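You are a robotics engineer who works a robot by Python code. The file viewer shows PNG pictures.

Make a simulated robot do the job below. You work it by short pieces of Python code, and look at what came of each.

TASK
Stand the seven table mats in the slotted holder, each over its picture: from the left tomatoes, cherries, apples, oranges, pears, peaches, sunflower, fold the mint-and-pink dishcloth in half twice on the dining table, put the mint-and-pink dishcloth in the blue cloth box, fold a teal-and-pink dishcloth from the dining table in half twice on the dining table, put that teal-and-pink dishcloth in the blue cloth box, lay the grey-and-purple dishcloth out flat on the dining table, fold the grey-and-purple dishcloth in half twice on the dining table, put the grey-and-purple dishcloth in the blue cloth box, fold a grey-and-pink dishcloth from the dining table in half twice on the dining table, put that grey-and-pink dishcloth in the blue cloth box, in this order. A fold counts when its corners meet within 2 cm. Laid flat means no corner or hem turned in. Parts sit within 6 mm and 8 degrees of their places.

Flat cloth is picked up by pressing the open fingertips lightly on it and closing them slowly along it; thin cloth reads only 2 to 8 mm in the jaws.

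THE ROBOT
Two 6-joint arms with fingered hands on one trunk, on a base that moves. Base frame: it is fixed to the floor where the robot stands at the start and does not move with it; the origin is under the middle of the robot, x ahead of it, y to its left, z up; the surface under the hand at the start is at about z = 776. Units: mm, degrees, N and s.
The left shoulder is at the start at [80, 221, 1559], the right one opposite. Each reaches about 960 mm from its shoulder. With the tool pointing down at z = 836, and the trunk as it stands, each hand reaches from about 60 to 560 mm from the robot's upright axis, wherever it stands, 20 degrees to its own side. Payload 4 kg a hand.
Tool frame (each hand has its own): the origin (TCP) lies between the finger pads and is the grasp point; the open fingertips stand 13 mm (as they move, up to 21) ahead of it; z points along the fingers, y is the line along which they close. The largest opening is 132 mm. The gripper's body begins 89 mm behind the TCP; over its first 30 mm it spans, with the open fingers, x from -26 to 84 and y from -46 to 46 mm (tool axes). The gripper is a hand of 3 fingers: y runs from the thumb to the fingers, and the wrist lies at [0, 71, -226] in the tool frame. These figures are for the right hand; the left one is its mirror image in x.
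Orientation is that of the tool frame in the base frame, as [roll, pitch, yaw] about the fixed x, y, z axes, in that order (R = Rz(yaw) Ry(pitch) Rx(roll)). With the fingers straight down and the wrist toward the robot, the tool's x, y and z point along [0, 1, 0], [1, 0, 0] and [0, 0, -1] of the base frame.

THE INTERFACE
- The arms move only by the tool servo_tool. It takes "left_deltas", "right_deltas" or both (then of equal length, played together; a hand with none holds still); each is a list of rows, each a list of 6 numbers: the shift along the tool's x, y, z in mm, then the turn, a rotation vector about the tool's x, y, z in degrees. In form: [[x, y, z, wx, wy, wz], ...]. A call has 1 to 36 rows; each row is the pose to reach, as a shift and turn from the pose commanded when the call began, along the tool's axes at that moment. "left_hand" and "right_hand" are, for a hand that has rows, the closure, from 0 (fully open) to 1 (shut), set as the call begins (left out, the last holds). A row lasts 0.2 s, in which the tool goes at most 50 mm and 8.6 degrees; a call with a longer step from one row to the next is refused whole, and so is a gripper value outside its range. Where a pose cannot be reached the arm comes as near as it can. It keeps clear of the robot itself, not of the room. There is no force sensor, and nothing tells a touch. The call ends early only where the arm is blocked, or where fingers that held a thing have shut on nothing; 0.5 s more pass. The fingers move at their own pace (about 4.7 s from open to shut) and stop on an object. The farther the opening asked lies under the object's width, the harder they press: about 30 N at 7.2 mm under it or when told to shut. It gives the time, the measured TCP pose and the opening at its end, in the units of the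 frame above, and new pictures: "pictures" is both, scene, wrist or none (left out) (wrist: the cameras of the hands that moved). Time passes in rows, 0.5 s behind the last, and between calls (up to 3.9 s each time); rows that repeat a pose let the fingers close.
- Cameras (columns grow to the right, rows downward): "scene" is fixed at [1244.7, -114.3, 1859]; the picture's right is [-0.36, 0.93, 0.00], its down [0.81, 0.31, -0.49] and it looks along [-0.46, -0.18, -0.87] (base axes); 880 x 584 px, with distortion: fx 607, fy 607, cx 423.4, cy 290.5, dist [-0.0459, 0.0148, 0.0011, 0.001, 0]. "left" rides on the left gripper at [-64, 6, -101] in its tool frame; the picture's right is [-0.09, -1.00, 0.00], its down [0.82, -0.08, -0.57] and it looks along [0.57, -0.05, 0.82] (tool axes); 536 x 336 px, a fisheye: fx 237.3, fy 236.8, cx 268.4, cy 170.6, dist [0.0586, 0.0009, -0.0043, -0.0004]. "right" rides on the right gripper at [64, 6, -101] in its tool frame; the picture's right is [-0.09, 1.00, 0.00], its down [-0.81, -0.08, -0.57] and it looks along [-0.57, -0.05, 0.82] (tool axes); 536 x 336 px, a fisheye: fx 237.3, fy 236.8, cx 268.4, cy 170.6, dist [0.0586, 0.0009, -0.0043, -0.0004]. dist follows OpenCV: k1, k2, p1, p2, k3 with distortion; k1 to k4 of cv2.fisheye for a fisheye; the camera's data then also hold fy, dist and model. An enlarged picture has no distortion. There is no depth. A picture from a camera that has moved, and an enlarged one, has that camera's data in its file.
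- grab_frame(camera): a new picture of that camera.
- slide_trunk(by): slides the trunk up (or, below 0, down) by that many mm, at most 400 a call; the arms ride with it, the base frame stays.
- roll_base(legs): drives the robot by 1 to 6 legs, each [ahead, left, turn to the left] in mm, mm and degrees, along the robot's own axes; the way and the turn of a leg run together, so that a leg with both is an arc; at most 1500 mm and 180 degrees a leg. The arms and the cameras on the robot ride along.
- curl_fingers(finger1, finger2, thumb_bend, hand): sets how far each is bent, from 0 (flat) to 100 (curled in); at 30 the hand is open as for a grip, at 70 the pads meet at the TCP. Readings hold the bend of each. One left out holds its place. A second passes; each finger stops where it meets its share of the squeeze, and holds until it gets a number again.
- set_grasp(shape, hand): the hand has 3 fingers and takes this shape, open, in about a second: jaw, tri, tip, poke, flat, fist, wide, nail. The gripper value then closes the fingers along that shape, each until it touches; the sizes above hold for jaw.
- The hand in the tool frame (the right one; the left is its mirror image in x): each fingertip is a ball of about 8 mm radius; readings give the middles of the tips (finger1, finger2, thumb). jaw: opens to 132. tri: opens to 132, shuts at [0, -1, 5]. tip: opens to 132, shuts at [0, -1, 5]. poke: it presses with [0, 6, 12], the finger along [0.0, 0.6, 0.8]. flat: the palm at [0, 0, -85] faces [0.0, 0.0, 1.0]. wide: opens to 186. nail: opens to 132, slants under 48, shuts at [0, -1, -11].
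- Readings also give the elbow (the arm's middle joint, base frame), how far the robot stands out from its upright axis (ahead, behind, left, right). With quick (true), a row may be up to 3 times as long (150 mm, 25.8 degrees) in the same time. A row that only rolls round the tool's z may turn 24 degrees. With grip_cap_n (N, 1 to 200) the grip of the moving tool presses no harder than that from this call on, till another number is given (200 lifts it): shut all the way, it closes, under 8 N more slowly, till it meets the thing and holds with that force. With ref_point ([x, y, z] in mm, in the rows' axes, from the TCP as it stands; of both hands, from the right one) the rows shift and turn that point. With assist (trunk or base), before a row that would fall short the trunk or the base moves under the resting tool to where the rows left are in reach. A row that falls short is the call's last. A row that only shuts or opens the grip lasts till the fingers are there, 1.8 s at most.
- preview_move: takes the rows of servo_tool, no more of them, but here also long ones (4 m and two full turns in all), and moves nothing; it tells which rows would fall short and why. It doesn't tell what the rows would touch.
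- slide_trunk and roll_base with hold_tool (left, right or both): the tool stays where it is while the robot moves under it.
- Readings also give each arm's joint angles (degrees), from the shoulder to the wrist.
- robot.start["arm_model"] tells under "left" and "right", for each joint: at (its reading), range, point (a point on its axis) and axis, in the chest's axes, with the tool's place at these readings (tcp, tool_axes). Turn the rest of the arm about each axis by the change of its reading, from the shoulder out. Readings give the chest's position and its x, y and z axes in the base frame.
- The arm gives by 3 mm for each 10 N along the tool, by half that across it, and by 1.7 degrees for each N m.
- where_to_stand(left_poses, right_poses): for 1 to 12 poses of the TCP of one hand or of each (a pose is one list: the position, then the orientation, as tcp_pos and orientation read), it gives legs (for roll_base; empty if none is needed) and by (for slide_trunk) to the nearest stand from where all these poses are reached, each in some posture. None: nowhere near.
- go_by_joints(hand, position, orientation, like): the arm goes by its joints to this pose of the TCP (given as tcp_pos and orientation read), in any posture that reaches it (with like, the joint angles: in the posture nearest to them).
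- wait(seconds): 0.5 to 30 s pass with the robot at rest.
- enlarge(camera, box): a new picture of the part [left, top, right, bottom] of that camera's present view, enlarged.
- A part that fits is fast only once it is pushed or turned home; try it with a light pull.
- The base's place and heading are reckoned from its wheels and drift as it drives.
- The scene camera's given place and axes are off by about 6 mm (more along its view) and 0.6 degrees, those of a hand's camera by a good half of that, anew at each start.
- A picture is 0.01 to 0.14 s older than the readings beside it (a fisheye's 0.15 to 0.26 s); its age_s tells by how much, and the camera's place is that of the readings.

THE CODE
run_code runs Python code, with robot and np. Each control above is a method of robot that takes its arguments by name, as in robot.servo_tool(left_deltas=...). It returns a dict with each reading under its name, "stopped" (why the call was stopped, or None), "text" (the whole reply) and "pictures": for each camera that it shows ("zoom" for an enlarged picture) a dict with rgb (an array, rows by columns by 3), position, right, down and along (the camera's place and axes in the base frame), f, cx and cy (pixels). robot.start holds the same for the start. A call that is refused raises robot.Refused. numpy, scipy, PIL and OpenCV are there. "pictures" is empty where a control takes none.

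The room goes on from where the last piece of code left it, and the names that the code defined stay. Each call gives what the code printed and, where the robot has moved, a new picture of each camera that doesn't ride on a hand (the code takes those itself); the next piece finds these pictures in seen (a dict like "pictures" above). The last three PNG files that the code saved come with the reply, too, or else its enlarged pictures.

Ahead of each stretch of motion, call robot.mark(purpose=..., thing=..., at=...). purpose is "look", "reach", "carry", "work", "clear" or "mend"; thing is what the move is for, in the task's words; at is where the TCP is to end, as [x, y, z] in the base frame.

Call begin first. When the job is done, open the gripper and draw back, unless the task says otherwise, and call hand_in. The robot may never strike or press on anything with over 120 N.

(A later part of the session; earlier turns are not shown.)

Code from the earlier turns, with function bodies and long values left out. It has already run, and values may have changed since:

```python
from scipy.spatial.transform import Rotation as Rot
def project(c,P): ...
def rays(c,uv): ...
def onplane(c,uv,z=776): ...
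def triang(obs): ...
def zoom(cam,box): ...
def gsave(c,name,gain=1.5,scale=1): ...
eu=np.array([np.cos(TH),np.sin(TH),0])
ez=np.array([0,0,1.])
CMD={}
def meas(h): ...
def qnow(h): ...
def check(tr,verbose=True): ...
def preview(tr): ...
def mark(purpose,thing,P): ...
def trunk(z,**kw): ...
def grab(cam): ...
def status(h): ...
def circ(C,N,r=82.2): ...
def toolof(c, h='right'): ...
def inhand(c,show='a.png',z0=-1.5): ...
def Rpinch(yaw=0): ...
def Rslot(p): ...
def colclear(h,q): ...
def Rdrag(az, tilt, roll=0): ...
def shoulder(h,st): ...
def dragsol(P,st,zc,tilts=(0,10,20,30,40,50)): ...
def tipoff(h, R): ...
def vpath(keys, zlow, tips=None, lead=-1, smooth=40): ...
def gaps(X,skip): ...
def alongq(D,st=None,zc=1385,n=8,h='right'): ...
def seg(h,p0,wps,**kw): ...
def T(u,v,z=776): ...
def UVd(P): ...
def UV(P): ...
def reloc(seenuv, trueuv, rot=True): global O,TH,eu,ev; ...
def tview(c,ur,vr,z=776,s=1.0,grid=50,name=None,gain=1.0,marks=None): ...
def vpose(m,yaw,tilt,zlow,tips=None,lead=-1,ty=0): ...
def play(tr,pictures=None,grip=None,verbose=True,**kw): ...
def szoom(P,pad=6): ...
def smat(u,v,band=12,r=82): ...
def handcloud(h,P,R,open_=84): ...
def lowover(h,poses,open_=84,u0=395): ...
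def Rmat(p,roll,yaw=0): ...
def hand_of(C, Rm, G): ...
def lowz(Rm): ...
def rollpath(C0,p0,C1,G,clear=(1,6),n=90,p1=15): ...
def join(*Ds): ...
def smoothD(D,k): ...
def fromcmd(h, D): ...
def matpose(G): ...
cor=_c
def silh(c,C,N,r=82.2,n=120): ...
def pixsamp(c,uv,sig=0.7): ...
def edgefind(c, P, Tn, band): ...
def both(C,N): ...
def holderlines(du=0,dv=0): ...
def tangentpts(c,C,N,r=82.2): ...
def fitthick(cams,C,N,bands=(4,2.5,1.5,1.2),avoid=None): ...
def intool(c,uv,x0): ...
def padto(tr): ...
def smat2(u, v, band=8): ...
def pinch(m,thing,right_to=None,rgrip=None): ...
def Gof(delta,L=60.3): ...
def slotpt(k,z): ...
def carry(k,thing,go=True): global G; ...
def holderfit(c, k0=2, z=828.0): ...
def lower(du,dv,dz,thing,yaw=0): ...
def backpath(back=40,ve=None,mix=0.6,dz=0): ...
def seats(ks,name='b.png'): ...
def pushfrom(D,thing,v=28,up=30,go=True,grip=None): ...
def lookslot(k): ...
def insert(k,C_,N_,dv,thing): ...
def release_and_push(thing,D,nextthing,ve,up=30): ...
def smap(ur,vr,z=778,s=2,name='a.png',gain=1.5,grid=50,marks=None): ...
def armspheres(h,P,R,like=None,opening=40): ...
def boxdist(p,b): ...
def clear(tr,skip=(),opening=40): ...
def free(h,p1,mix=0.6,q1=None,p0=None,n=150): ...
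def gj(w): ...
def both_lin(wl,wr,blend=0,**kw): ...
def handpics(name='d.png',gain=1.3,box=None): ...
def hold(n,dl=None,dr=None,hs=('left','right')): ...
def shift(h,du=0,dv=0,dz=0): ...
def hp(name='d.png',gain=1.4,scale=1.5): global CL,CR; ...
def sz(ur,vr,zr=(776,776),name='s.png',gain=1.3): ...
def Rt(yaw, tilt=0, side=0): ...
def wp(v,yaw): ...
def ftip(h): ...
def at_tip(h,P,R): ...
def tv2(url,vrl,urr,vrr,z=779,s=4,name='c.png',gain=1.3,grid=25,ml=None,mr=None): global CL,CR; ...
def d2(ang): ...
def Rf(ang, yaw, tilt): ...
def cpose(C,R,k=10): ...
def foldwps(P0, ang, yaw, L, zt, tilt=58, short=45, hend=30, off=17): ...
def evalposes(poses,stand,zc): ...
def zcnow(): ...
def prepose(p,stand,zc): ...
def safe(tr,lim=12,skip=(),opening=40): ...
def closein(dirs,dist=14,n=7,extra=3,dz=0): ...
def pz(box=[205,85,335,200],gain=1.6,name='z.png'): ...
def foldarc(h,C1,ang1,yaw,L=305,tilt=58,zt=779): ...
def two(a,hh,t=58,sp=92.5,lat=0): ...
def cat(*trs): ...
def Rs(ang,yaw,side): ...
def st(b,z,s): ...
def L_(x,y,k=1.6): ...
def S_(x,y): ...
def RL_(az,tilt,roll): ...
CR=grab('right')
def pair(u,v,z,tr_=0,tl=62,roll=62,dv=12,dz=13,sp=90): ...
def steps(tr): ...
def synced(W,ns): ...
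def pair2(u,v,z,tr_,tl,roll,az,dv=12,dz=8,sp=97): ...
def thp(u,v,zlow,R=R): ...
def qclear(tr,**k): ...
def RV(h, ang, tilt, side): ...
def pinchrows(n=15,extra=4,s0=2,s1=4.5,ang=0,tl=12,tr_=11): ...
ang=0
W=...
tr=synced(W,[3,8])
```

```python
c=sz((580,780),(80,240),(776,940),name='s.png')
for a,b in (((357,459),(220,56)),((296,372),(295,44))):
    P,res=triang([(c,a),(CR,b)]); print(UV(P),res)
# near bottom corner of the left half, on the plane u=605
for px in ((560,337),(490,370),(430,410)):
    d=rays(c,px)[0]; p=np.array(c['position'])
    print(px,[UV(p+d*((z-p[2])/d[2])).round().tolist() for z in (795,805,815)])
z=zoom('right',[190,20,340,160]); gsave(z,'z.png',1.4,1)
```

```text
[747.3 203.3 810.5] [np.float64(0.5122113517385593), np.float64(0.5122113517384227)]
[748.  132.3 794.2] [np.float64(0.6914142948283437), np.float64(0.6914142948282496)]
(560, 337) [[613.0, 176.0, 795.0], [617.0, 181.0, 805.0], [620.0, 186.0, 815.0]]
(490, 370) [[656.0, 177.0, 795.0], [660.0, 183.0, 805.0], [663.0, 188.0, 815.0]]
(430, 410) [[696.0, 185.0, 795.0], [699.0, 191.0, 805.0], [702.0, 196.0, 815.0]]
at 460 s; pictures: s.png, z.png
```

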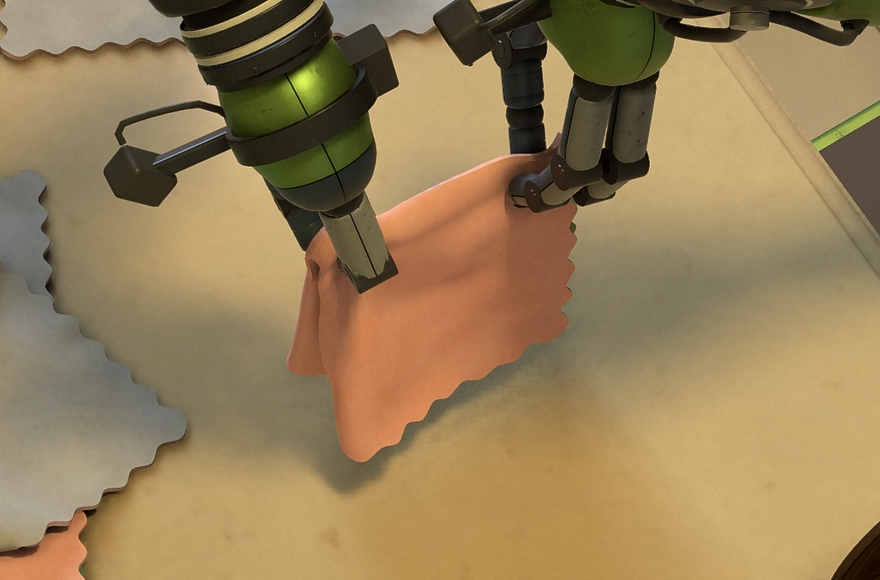

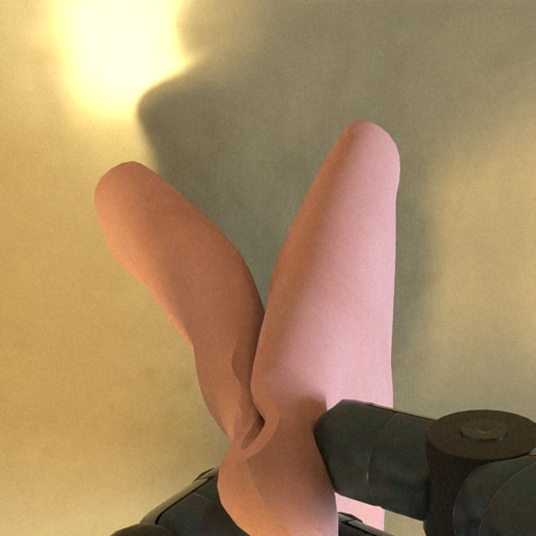

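```python
def tandem(uc,v,z,side,sp=104,ang=0,tl=12,tr_=11):
    C=T(uc,v,z); a=d2(ang)
    return (C-a*sp/2,RV('left',ang,tl,side)),(C+a*sp/2,RV('right',ang,tr_,side))
def Wof(ps): return {'left':[p[0] for p in ps],'right':[p[1] for p in ps]}
ps=[tandem(680,180,936,28)]
W=Wof(ps); tr=synced(W,[5]); print(safe(tr,opening=5)); check(tr); preview(tr)
ps2=ps+[tandem(680,v,z,s) for v,z,s in ((170,922,30),(120,903,33),(87,883,36),(55,850,39),(30,820,40),(15,812,40))]
tr2=synced(Wof(ps2),[5,2,3,2,3,3,2]); print(safe(tr2,opening=5)); check(tr2); preview(tr2)
```

```text
clear: {'arms': 3}
False
left 6 rows; q end [ -25.9   14.1  107.4    8.2 -106.2  110.1] min [ -25.9   11.7  107.4    8.2 -106.2  107.4] max [ -14.6   14.1  110.9   37.1 -102.4  110.1] maxstep 8.0 elbow/wrist end [ 283.9  232.9 1016.2  579.7  136.7 1163.2] low z [1010.9 1162.9]
right 6 rows; q end [-10.2  31.2  69.9  66.2 -81.5 117.1] min [-16.2  31.2  66.3  42.5 -92.7 117.1] max [-10.2  39.1  70.   66.2 -81.5 125.3] maxstep 6.5 elbow/wrist end [ 437.7  -94.7 1070.   763.7   11.3 1098.8] low z [1070.  1098.8]
every row is in reach
left fingertips at the last pose, as now bent (base frame): [[597.0, -291.0, 937.0], [581.0, -273.0, 935.0], [579.0, -295.0, 928.0]]
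right fingertips at the last pose, as now bent (base frame): [[659.0, -374.0, 924.0], [645.0, -354.0, 929.0], [665.0, -353.0, 936.0]]
clear: {'table left': 28, 'table right': 22, 'arms': -5}
False
left 20 rows; q end [-47.4  26.9  64.7  -7.6 -82.1 129.9] min [ -47.4   11.8   64.7   -7.6 -106.2  107.5] max [-14.8  26.9 111.   36.2 -82.1 129.9] maxstep 8.7 elbow/wrist end [ 318.5  143.2 1053.3  583.   -75.1 1025.1] low z [1011.1 1025.1]
right 20 rows; q end [  9.9  28.8  46.5  79.7 -91.3  85.8] min [-16.1  25.7  46.5  43.2 -92.3  85.8] max [  9.9  38.9  70.   80.2 -81.1 125.2] maxstep 7.0 elbow/wrist end [ 435.3 -172.5 1060.5  756.3 -184.2  937.1] low z [1049.7  937.1]
every row is in reach
left fingertips at the last pose, as now bent (base frame): [[486.0, -412.0, 815.0], [469.0, -395.0, 813.0], [469.0, -416.0, 803.0]]
right fingertips at the last pose, as now bent (base frame): [[548.0, -494.0, 798.0], [535.0, -474.0, 804.0], [553.0, -475.0, 814.0]]
at 460 s; pictures: scene
```

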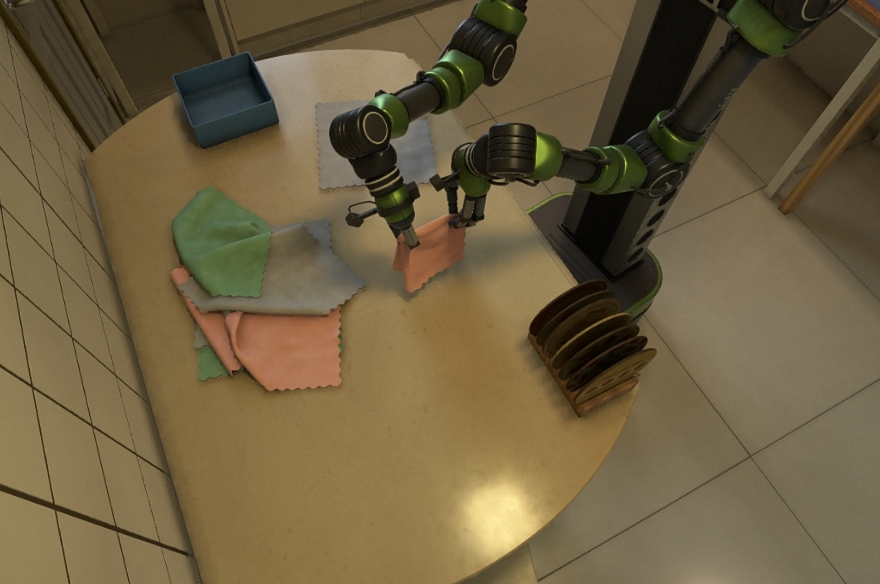

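```python
def RV(h,ang,tilt,side):
    Z=Rot.from_rotvec([0,0,np.radians(ang)]).as_matrix(); S=Rot.from_rotvec(np.radians(side)*eu).as_matrix()
    return Z@S@(Rt(90,tilt,0) if h=='left' else Rt(-90,-tilt,0))
def closest(pl,pr,opening=5):
    a,_=armspheres('left',*pl,qnow('left'),opening); b,_=armspheres('right',*pr,qnow('right'),opening)
    D=np.array([[np.linalg.norm(p-q)-r-s for q,s in b] for p,r in a]); i,j=np.unravel_index(D.argmin(),D.shape)
    return round(D.min()),int(i),int(j),round(D[:7].min()),round(D[:,:7].min())
for v,z,s in ((180,936,28),(120,903,33),(55,850,39),(15,812,40),(15,810,32),(25,810,30)):
    print(v,z,s,closest(*tandem(680,v,z,s)))
```

```text
180 936 28 (7, 9, 11, 86, 78)
120 903 33 (7, 9, 11, 59, 59)
55 850 39 (7, 9, 11, 10, 10)
15 812 40 (-14, 6, 3, -14, -14)
15 810 32 (7, 6, 3, 7, 7)
25 810 30 (7, 9, 11, 16, 16)
at 460 s; pictures: none, as the robot has not moved
```

```python
tr=synced(Wof([tandem(680,190,934,28)]),[5])
mark('work','mint-and-pink dishcloth',T(732,20,812))
play(tr)
```

```text
left at [628.6 189.3 934.4] err [ 0.6 -0.7  0.4] ang [0.2 0.1 0. ] w 0.0 t 462.1
right at [732.1 190.  933.7] err [ 0.1 -0.  -0.3] ang [-0.1  0.3  0.3] w 3.1 t 462.1
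at 462 s; pictures: scene
```

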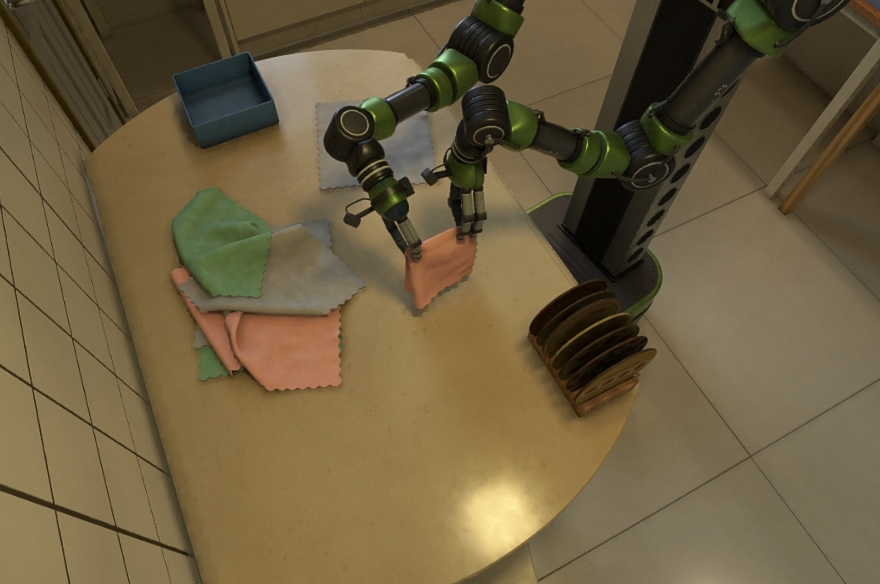

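```python
c=sz((580,780),(120,300),(776,940),name='s.png')
hp()
```

```text
at 462 s; pictures: s.png, d.png
```

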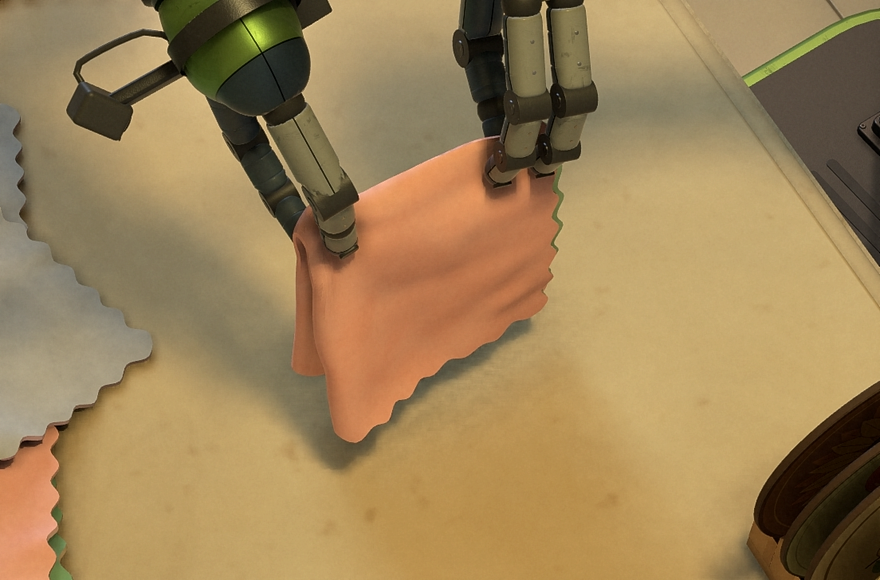

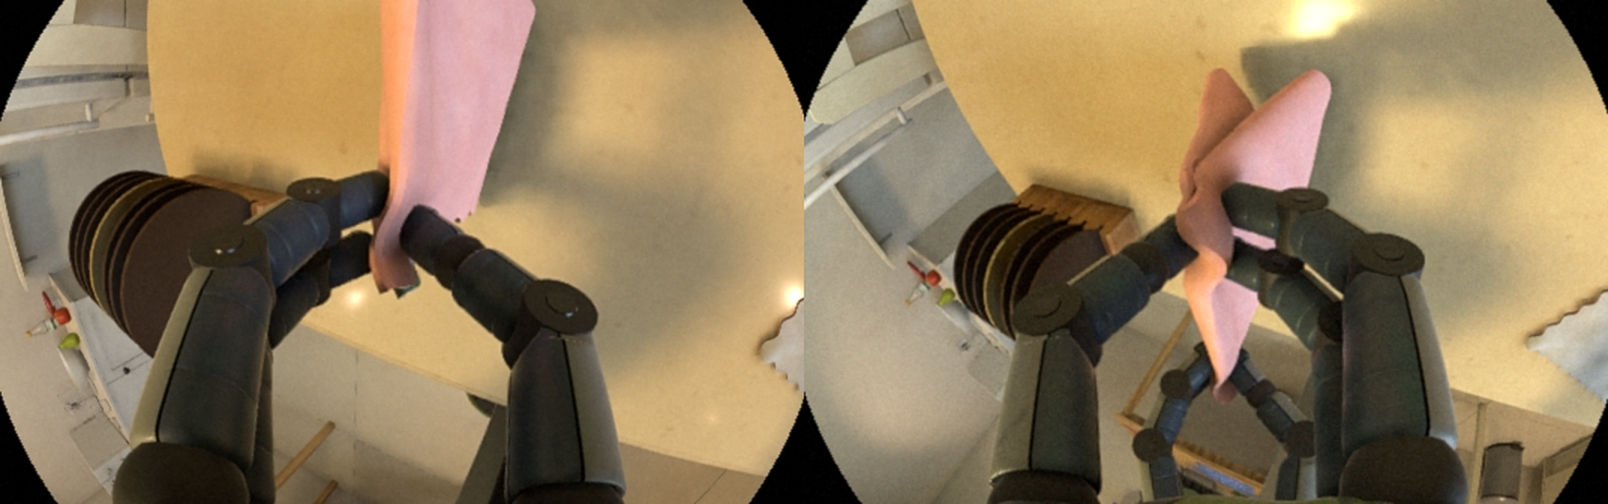

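```python
for a,b in (((352,440),(276,47)),((298,373),(343,48))):
    P,res=triang([(c,a),(CR,b)]); print(UV(P),res)
d=rays(CL,(468/1.5,218/1.5))[0]; p=np.array(CL['position']); print([UV(p+d*((z-p[2])/d[2])).round().tolist() for z in (785,795,805)])
```

```text
[746.3 246.1 807.8] [np.float64(1.608655379588354), np.float64(1.608655379588469)]
[748.2 186.5 790.5] [np.float64(0.41035308197595183), np.float64(0.4103530819758635)]
[[597.0, 204.0, 785.0], [600.0, 202.0, 795.0], [602.0, 199.0, 805.0]]
at 462 s; pictures: none, as the robot has not moved
```

```python
ps=[tandem(680,v,z,s) for v,z,s in ((178,921,30),(125,905,32),(92,886,33),(62,853,32),(40,825,31),(24,812,30))]
tr=synced(Wof(ps),[2,3,2,3,3,3]); print(safe(tr,opening=5)); preview(tr)
mark('work','mint-and-pink dishcloth',ps[-1][1][0])
play(tr)
```

```text
clear: {'table left': 37, 'table right': 31, 'arms': 7}
False
every row is in reach
left fingertips at the last pose, as now bent (base frame): [[493.0, -407.0, 813.0], [477.0, -388.0, 812.0], [473.0, -410.0, 805.0]]
right fingertips at the last pose, as now bent (base frame): [[555.0, -489.0, 800.0], [540.0, -470.0, 804.0], [559.0, -468.0, 813.0]]
left at [628.6  23.1 812.1] err [ 0.6 -0.9  0.1] ang [-0.1  0.1 -0.2] w 0.0 t 467.2
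right at [732.3  24.  811.7] err [ 0.3  0.  -0.3] ang [ 0.  -0.1  0.1] w 3.1 t 467.2
at 467 s; pictures: scene
```

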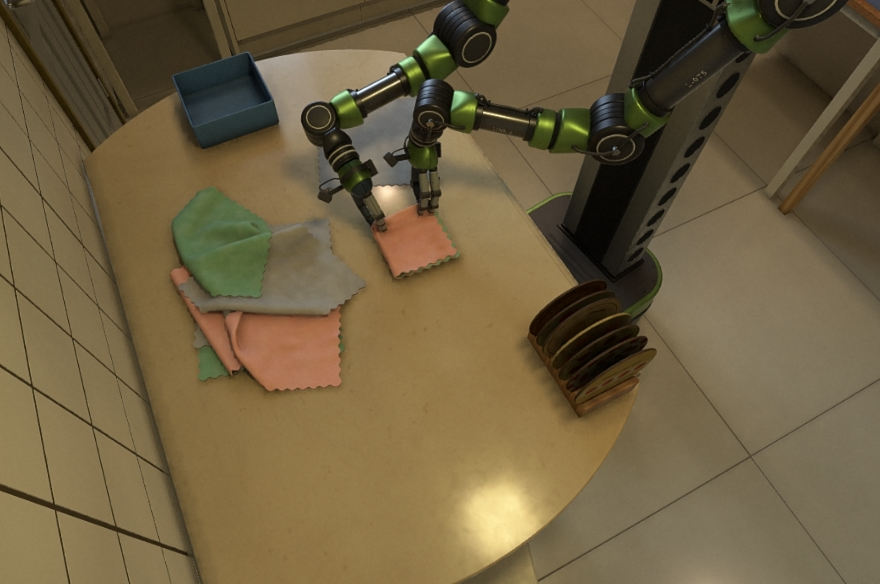

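```python
smap((560,800),(-60,240),z=784,s=3,name='a.png',gain=1.3,grid=25)
c=sz((580,780),(0,200),(776,820),name='s.png')
hp()
```

```text
at 467 s; pictures: a.png, s.png, d.png
```

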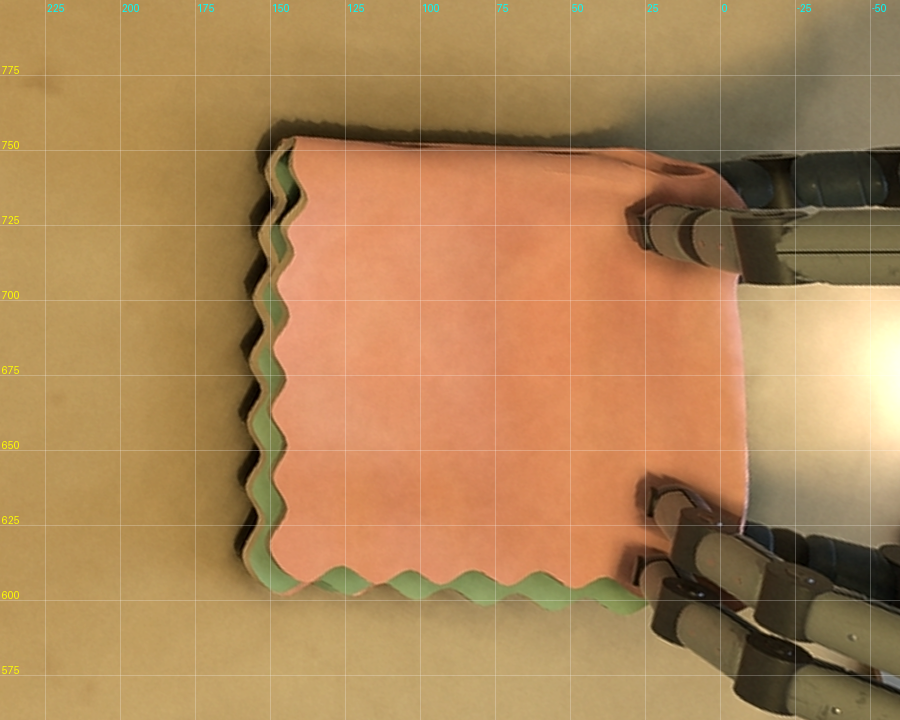

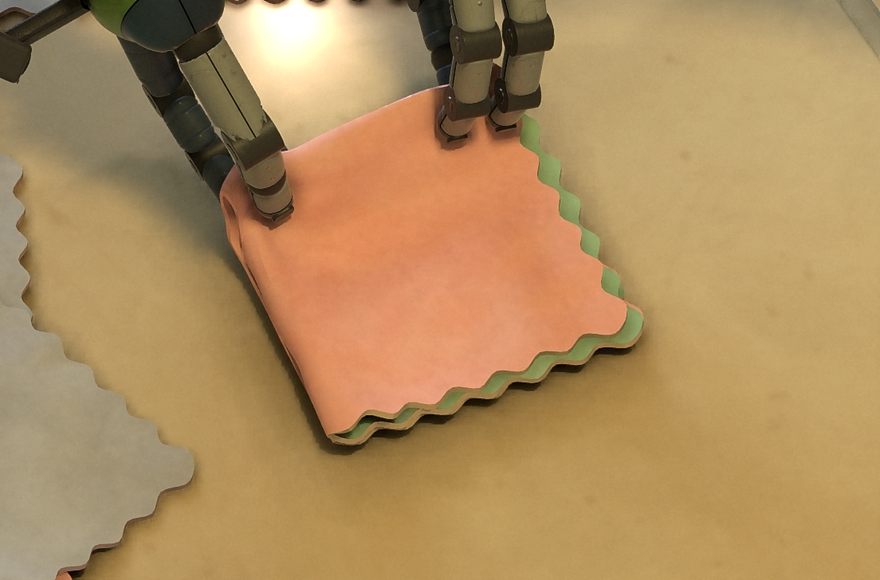

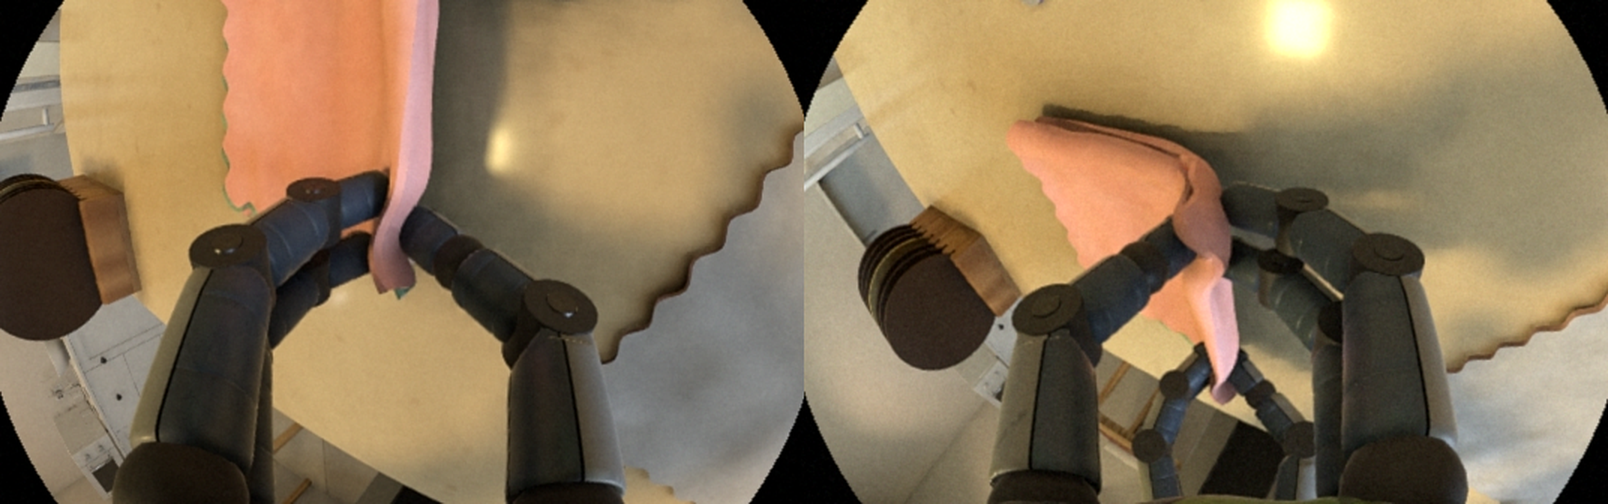

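```python
c1=sz((590,640),(125,170),(776,790),name='s.png',gain=1.6)
c2=sz((720,765),(125,170),(776,800),name='s2.png',gain=1.6)
z=zoom('right',[120,50,220,130]); gsave(z,'z.png',1.6,1.4); ZR=cor(z,'right')
```

```text
at 467 s; pictures: s.png, s2.png, z.png
```

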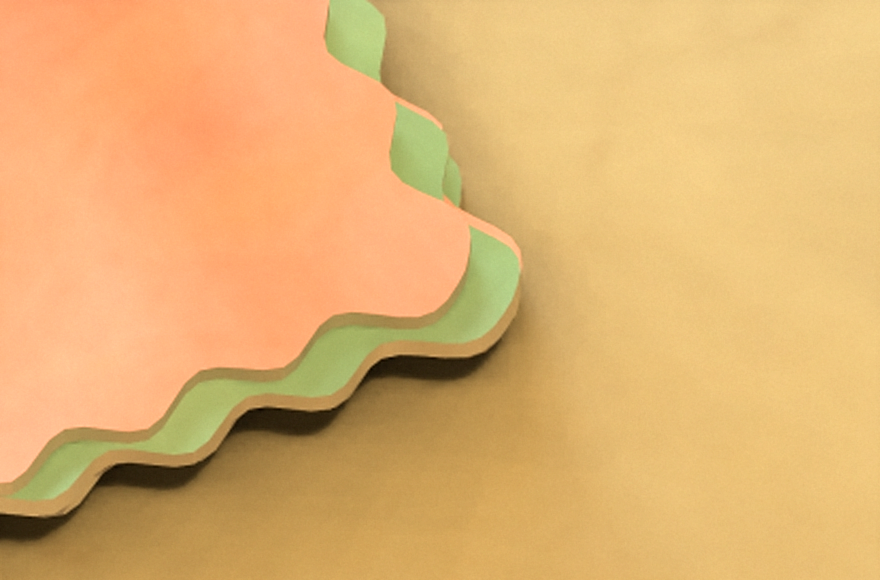

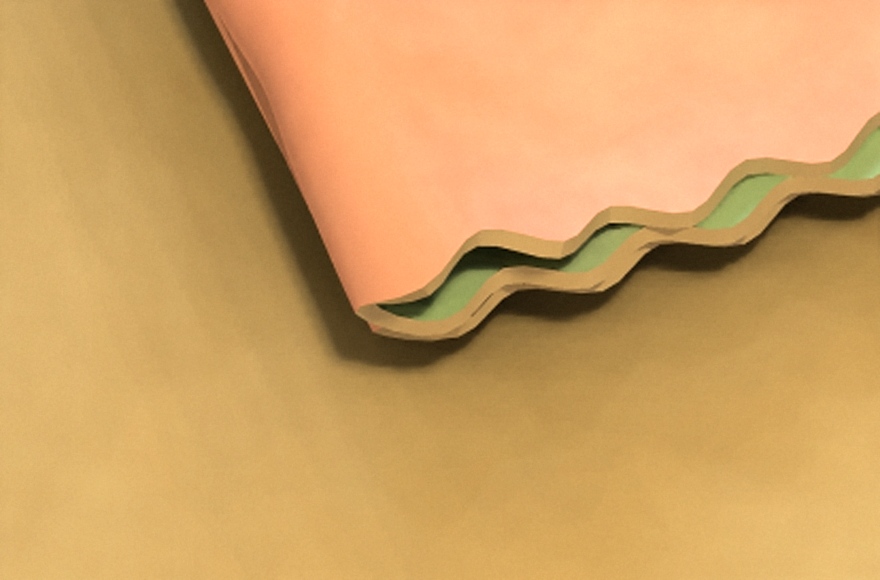

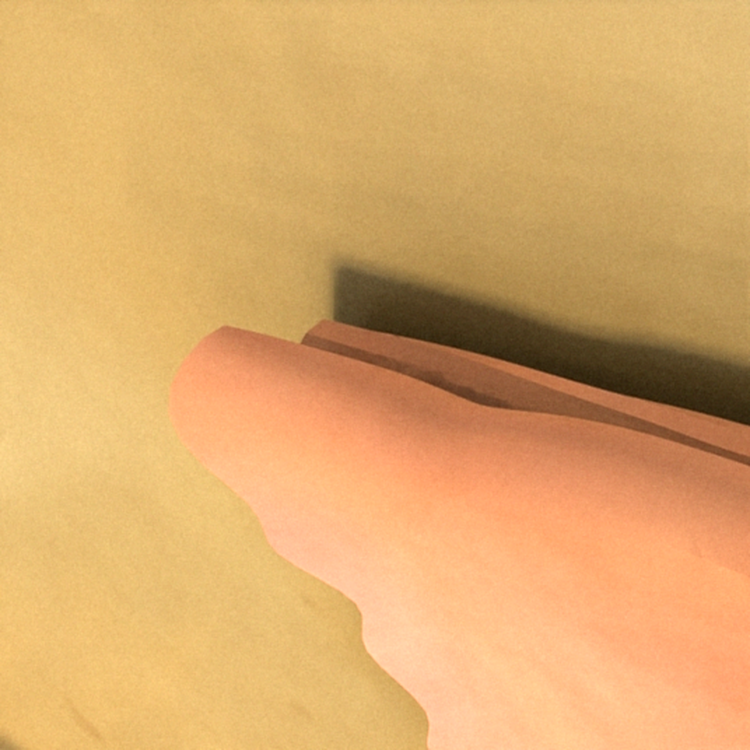

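```python
(PL,RLq),(PR,RRq)=CMD['left'],CMD['right']
S30=Rot.from_rotvec(np.radians(30)*eu).as_matrix()@(-ez)
W={'left':[(PL-4*S30,RLq),(PL-40*S30+8*ez,RLq),(T(595,90,885),Rt(90,22,15)),(T(560,235,865),Rt(90,40,0))],
   'right':[(PR-4*S30,RRq),(PR-40*S30+8*ez,RRq),(T(722,5,868),Rt(-90,-8,20)),(T(678,15,860),Rt(-90,0,6))]}
tr=synced(W,[4,3,4,5]); print(safe(tr,opening=45)); check(tr); preview(tr)
```

```text
clear: {'col left': 28, 'mats left': 41, 'table left': 34, 'table right': 27, 'arms': 7}
False
left 16 rows; q end [ -0.2 -19.1 121.1  47.2 -74.2  65.4] min [-44.8 -19.1  76.1   3.  -89.9  65.4] max [ -0.2  23.3 122.4  47.2 -73.1 120.3] maxstep 13.2 elbow/wrist end [  75.6  260.  1003.8  415.   305.4 1037.7] low z [ 993.8 1037.7]
right 16 rows; q end [ -3.   13.7  92.9  45.2 -93.8 109.2] min [ -3.   13.7  48.8  45.2 -97.8  87.7] max [  8.   30.7  92.9  70.4 -93.  109.2] maxstep 5.1 elbow/wrist end [ 345.5 -142.5 1015.4  678.   -79.1 1076.9] low z [1015.4  968.5]
every row is in reach
left fingertips at the last pose, as now bent (base frame): [[585.0, -206.0, 867.0], [572.0, -191.0, 854.0], [564.0, -212.0, 862.0]]
right fingertips at the last pose, as now bent (base frame): [[508.0, -462.0, 854.0], [493.0, -443.0, 852.0], [513.0, -438.0, 856.0]]
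at 467 s; pictures: scene
```

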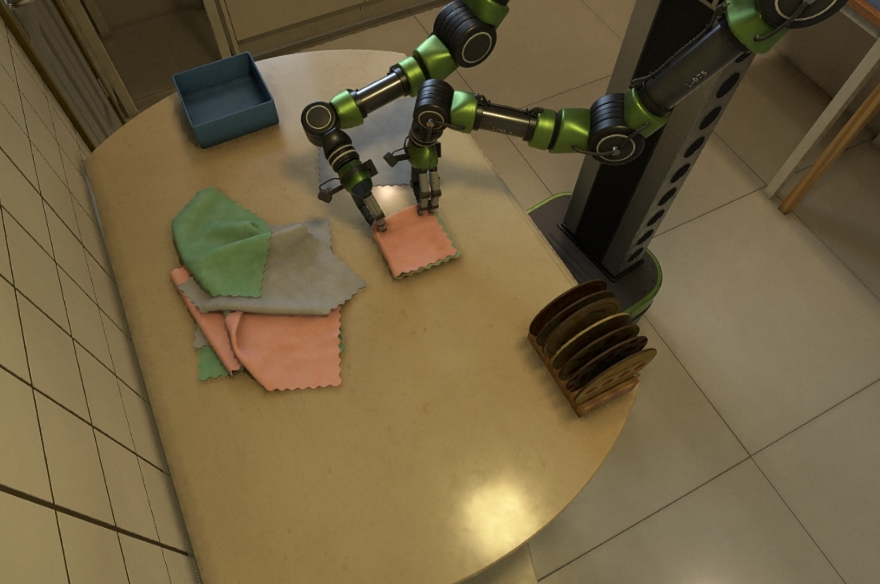

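```python
W['left'][-1]=(T(565,225,865),Rt(90,36,0))
tr=synced(W,[4,3,4,6])
mark('clear','mint-and-pink dishcloth',W['right'][-1][0])
play(tr,grip={'left':gj(46),'right':gj(52)},grip_cap_n=7)
```

```text
left at [565.5 224.4 865. ] err [ 0.5 -0.6  0. ] ang [-0.3  0.1 -0.2] w 47.0 t 472.6
right at [678.3  16.  859.9] err [ 0.3  1.  -0.1] ang [ 0.1  0.1 -0.1] w 51.4 t 472.6
at 473 s; pictures: scene
```

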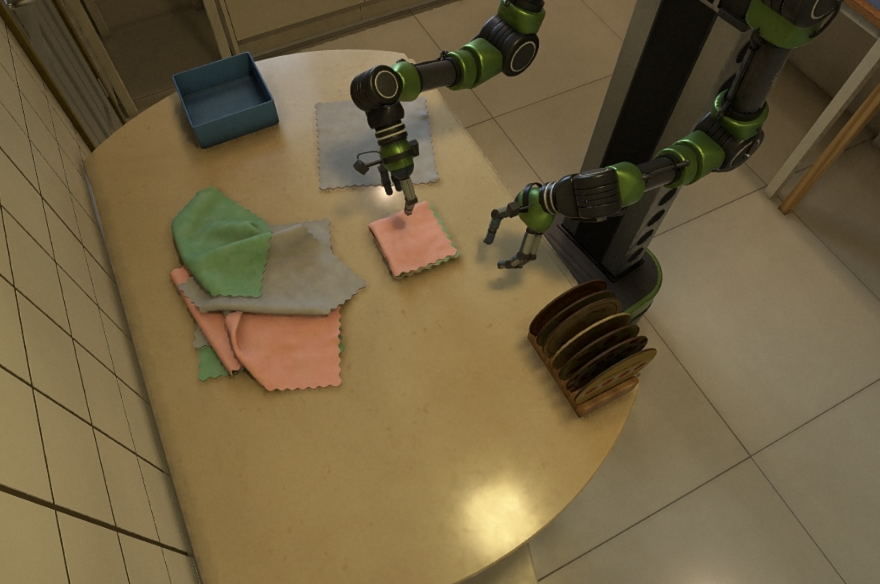

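```python
smap((560,800),(-60,240),z=784,s=3,name='a.png',gain=1.3,grid=25)
CL=grab('left'); CR=grab('right')
tview(CR,(560,800),(-60,240),z=784,s=3,name='b.png',gain=1.3,grid=25)
def zat(cam,P,r=45,name='z.png',gain=1.5,scale=1.4):
    c=grab(cam); x,y=project(c,P)[0]; H,W_=c['rgb'].shape[:2]
    x=min(max(x,r),W_-r); y=min(max(y,r),H-r)
    z=zoom(cam,[x-r,y-r,x+r,y+r]); gsave(z,name,gain,scale); return cor(z,cam)
ZL=zat('left',T(606,148,782),45)
```

```text
at 473 s; pictures: a.png, b.png, z.png
```

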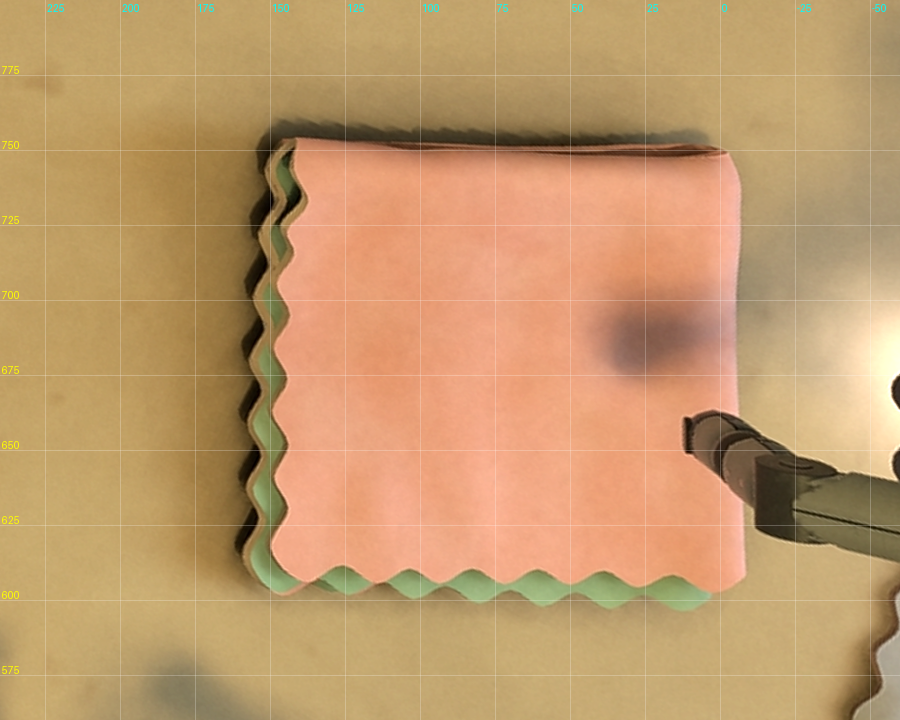

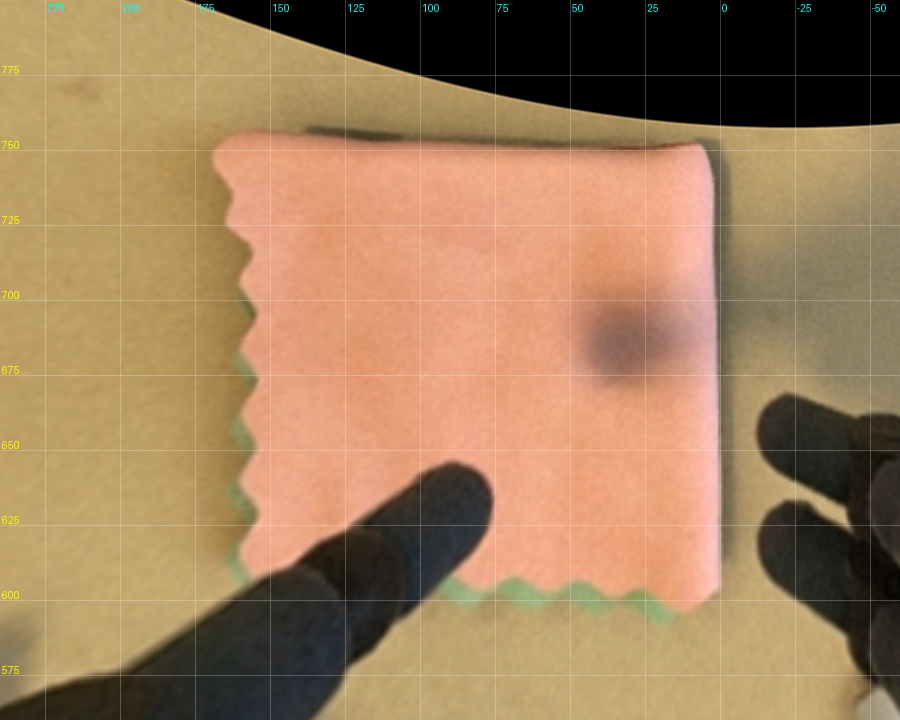

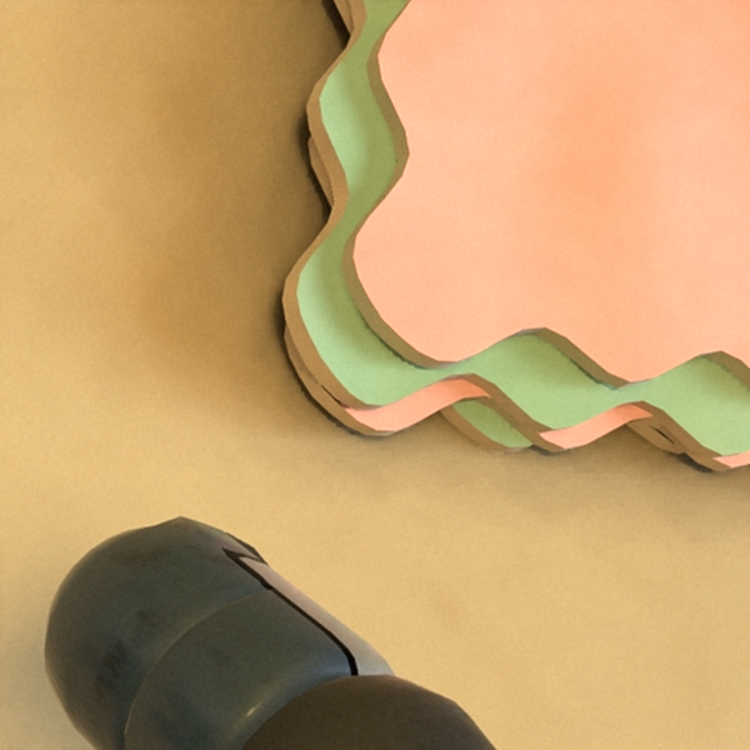

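```python
s=1.4
def pt(c,px,z): return UV(onplane(c,np.array(px,float)/s,z))[0]
print('L1',pt(ZL,(385,325),785.5),pt(ZL,(440,360),785.5))
print('L2',pt(ZL,(312,360),783),pt(ZL,(365,405),783))
print('L3',pt(ZL,(375,428),780.6))
print('L4',pt(ZL,(512,445),778.3),pt(ZL,(460,412),778.3))
print(UV(ZL['position']))
ZL2=zat('left',T(604,138,780),28,scale=1.6,gain=1.7)
tview(ZL,(590,630),(110,170),z=780,s=15,name='b.png',gain=1.6,grid=5);
c1=sz((590,625),(120,165),(776,790),name='s.png',gain=1.7)
```

```text
L1 [615.1 145.4 785.5] [611.6 138.3 785.5]
L2 [610.7 153.1 783. ] [605.9 146.1 783. ]
L3 [603.7 143.6 780.6]
L4 [603.7 125.  778.3] [607.2 132.  778.3]
[557.4 227.8 983.1]
at 473 s; pictures: z.png, b.png, s.png
```

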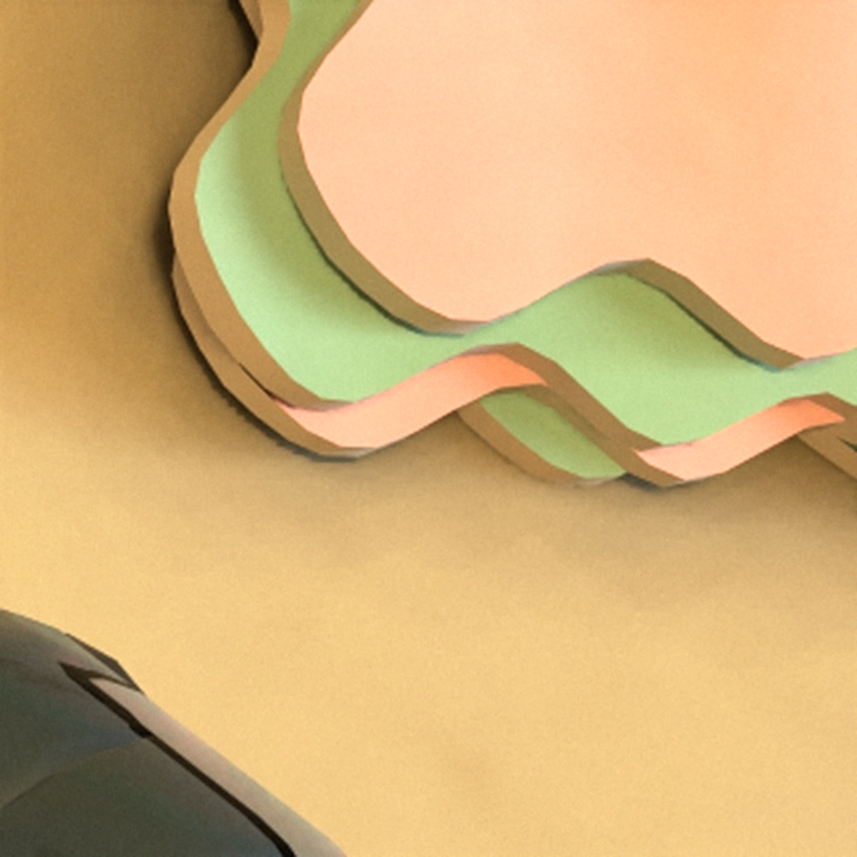

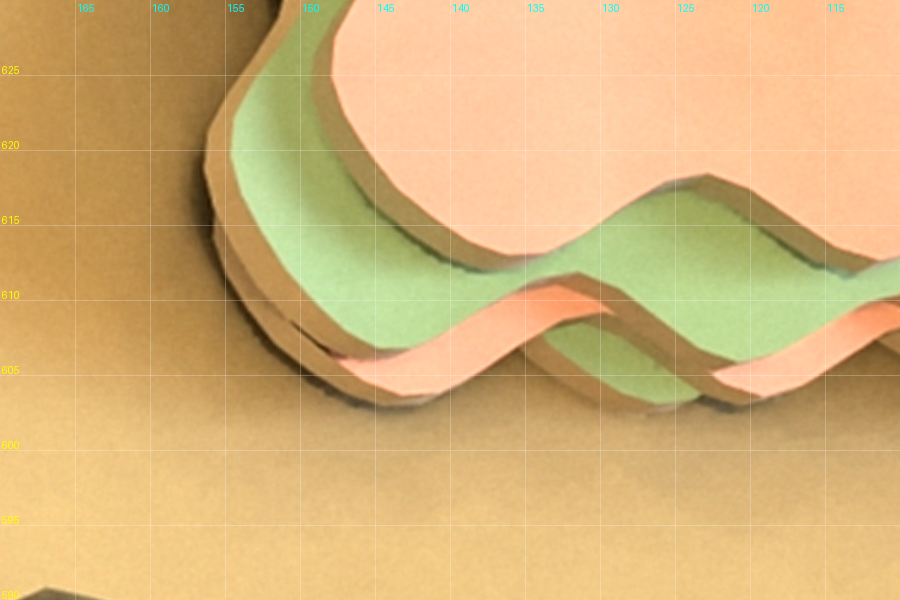

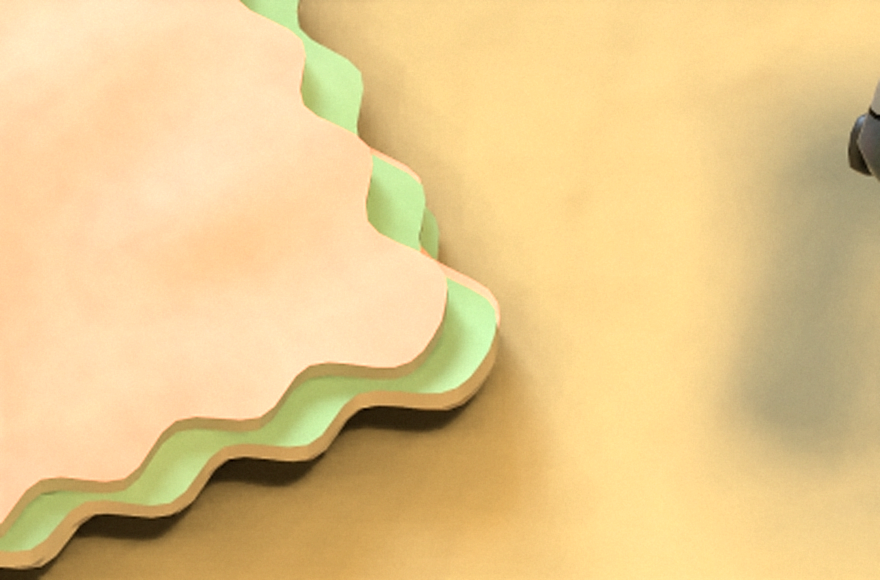

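```python
Z1=zat('left',T(606,25,784),36,name='z.png',scale=1.6,gain=1.6)
Z2=zat('right',T(606,15,784),36,name='z2.png',scale=1.6,gain=1.6)
Z3=zat('left',T(680,150,784),60,name='z3.png',scale=1.6,gain=1.6)
```

```text
at 473 s; pictures: z.png, z2.png, z3.png
```

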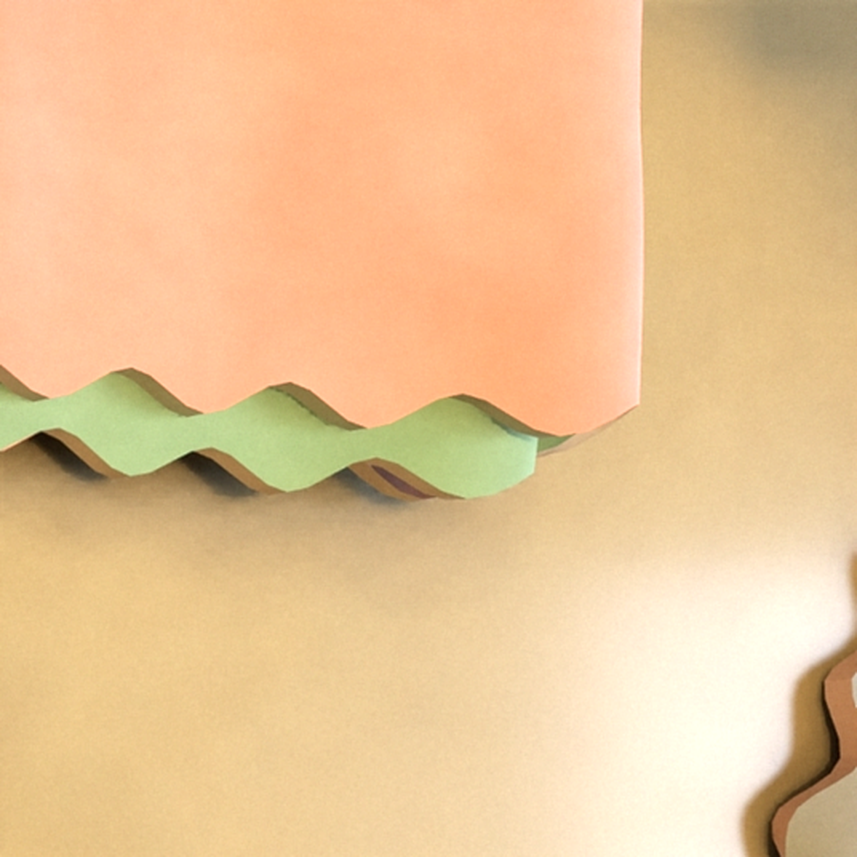

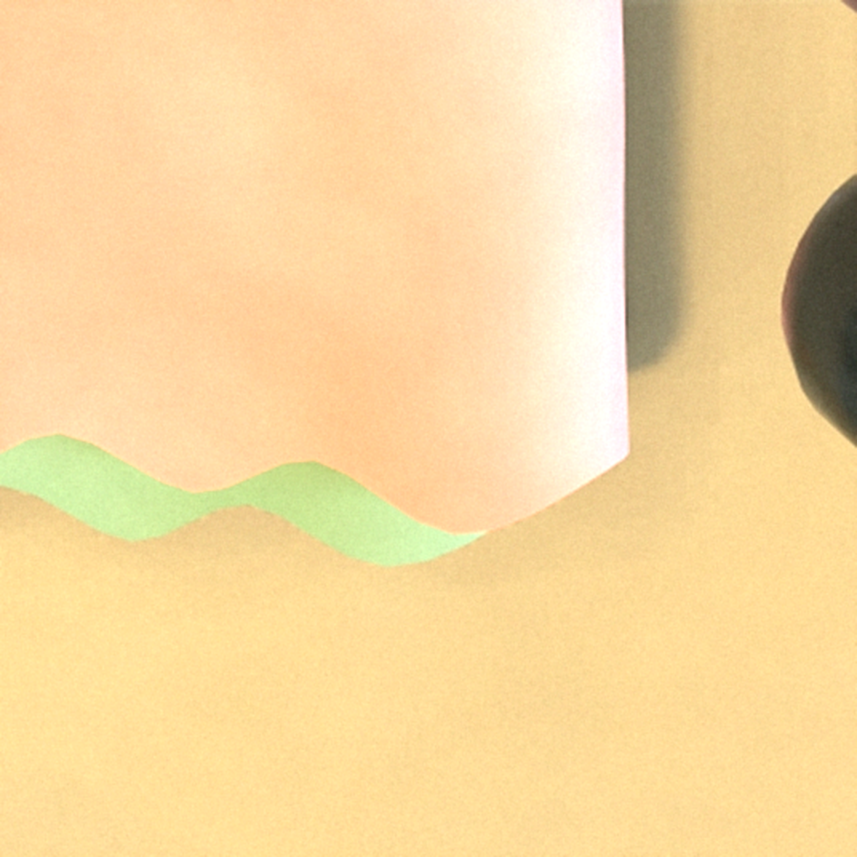

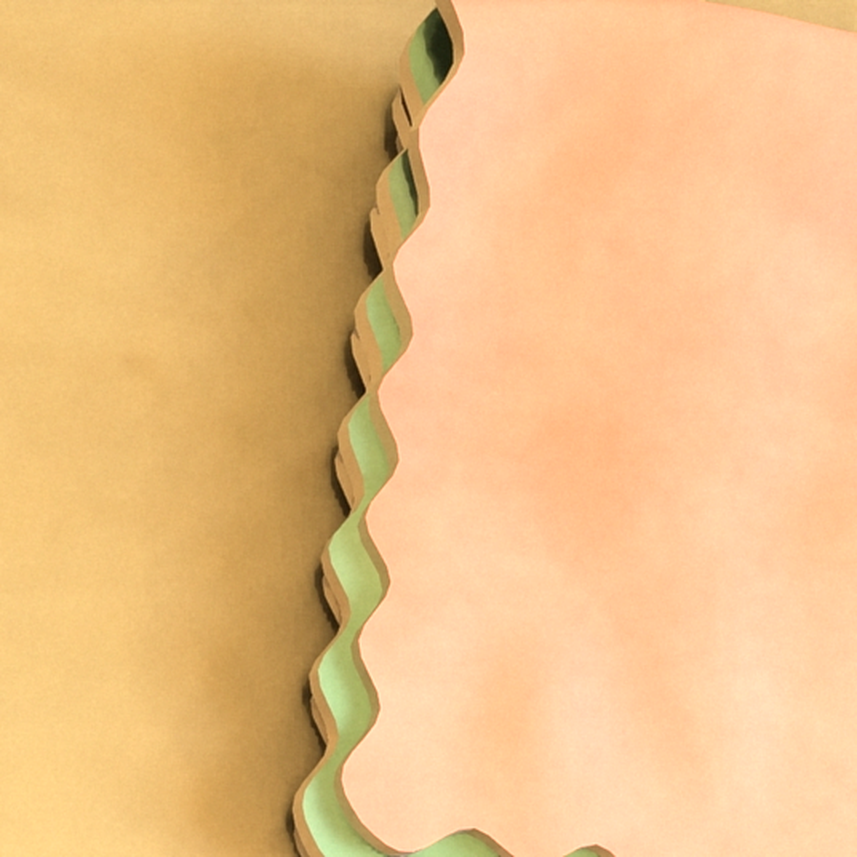

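```python
def creasepose(u,vf,side,gap,zf=777.2,ang=0):
    # right hand, fingers' tips beside the crease at vf, lowest point zf
    R=Rs(ang,-90,side); f=np.array([0,gap/2-0.5,5.0])
    return (T(u,vf,zf+8)-R@f,R)
p=creasepose(678,-13,7,60)
print(UV(p[0]))
tr=synced({'right':[(p[0]+22*ez,p[1]),p]},[4,3]); print(safe(tr,opening=44))
mark('mend','mint-and-pink dishcloth',p[0])
play(tr,grip={'right':gj(44)},grip_cap_n=7); status('right')
z=zat('right',meas('right')[0],90,gain=1.4,scale=1.5)
```

```text
[678.   15.7 793.8]
clear: {'col left': 37, 'mats left': 53, 'table right': 32}
True
right at [678.1  16.  793.7] err [ 0.1  0.3 -0.1] ang [ 0.1 -0.  -0. ] w 44.6 t 475.2
right tips [[11.2, 28.7, 4.9], [-12.3, 28.9, 5.0], [-0.8, -31.3, 4.7]] low z [777.3 777.2 783.9] bend [57.0, 57.0, 56.0]
at 475 s; pictures: scene, z.png
```

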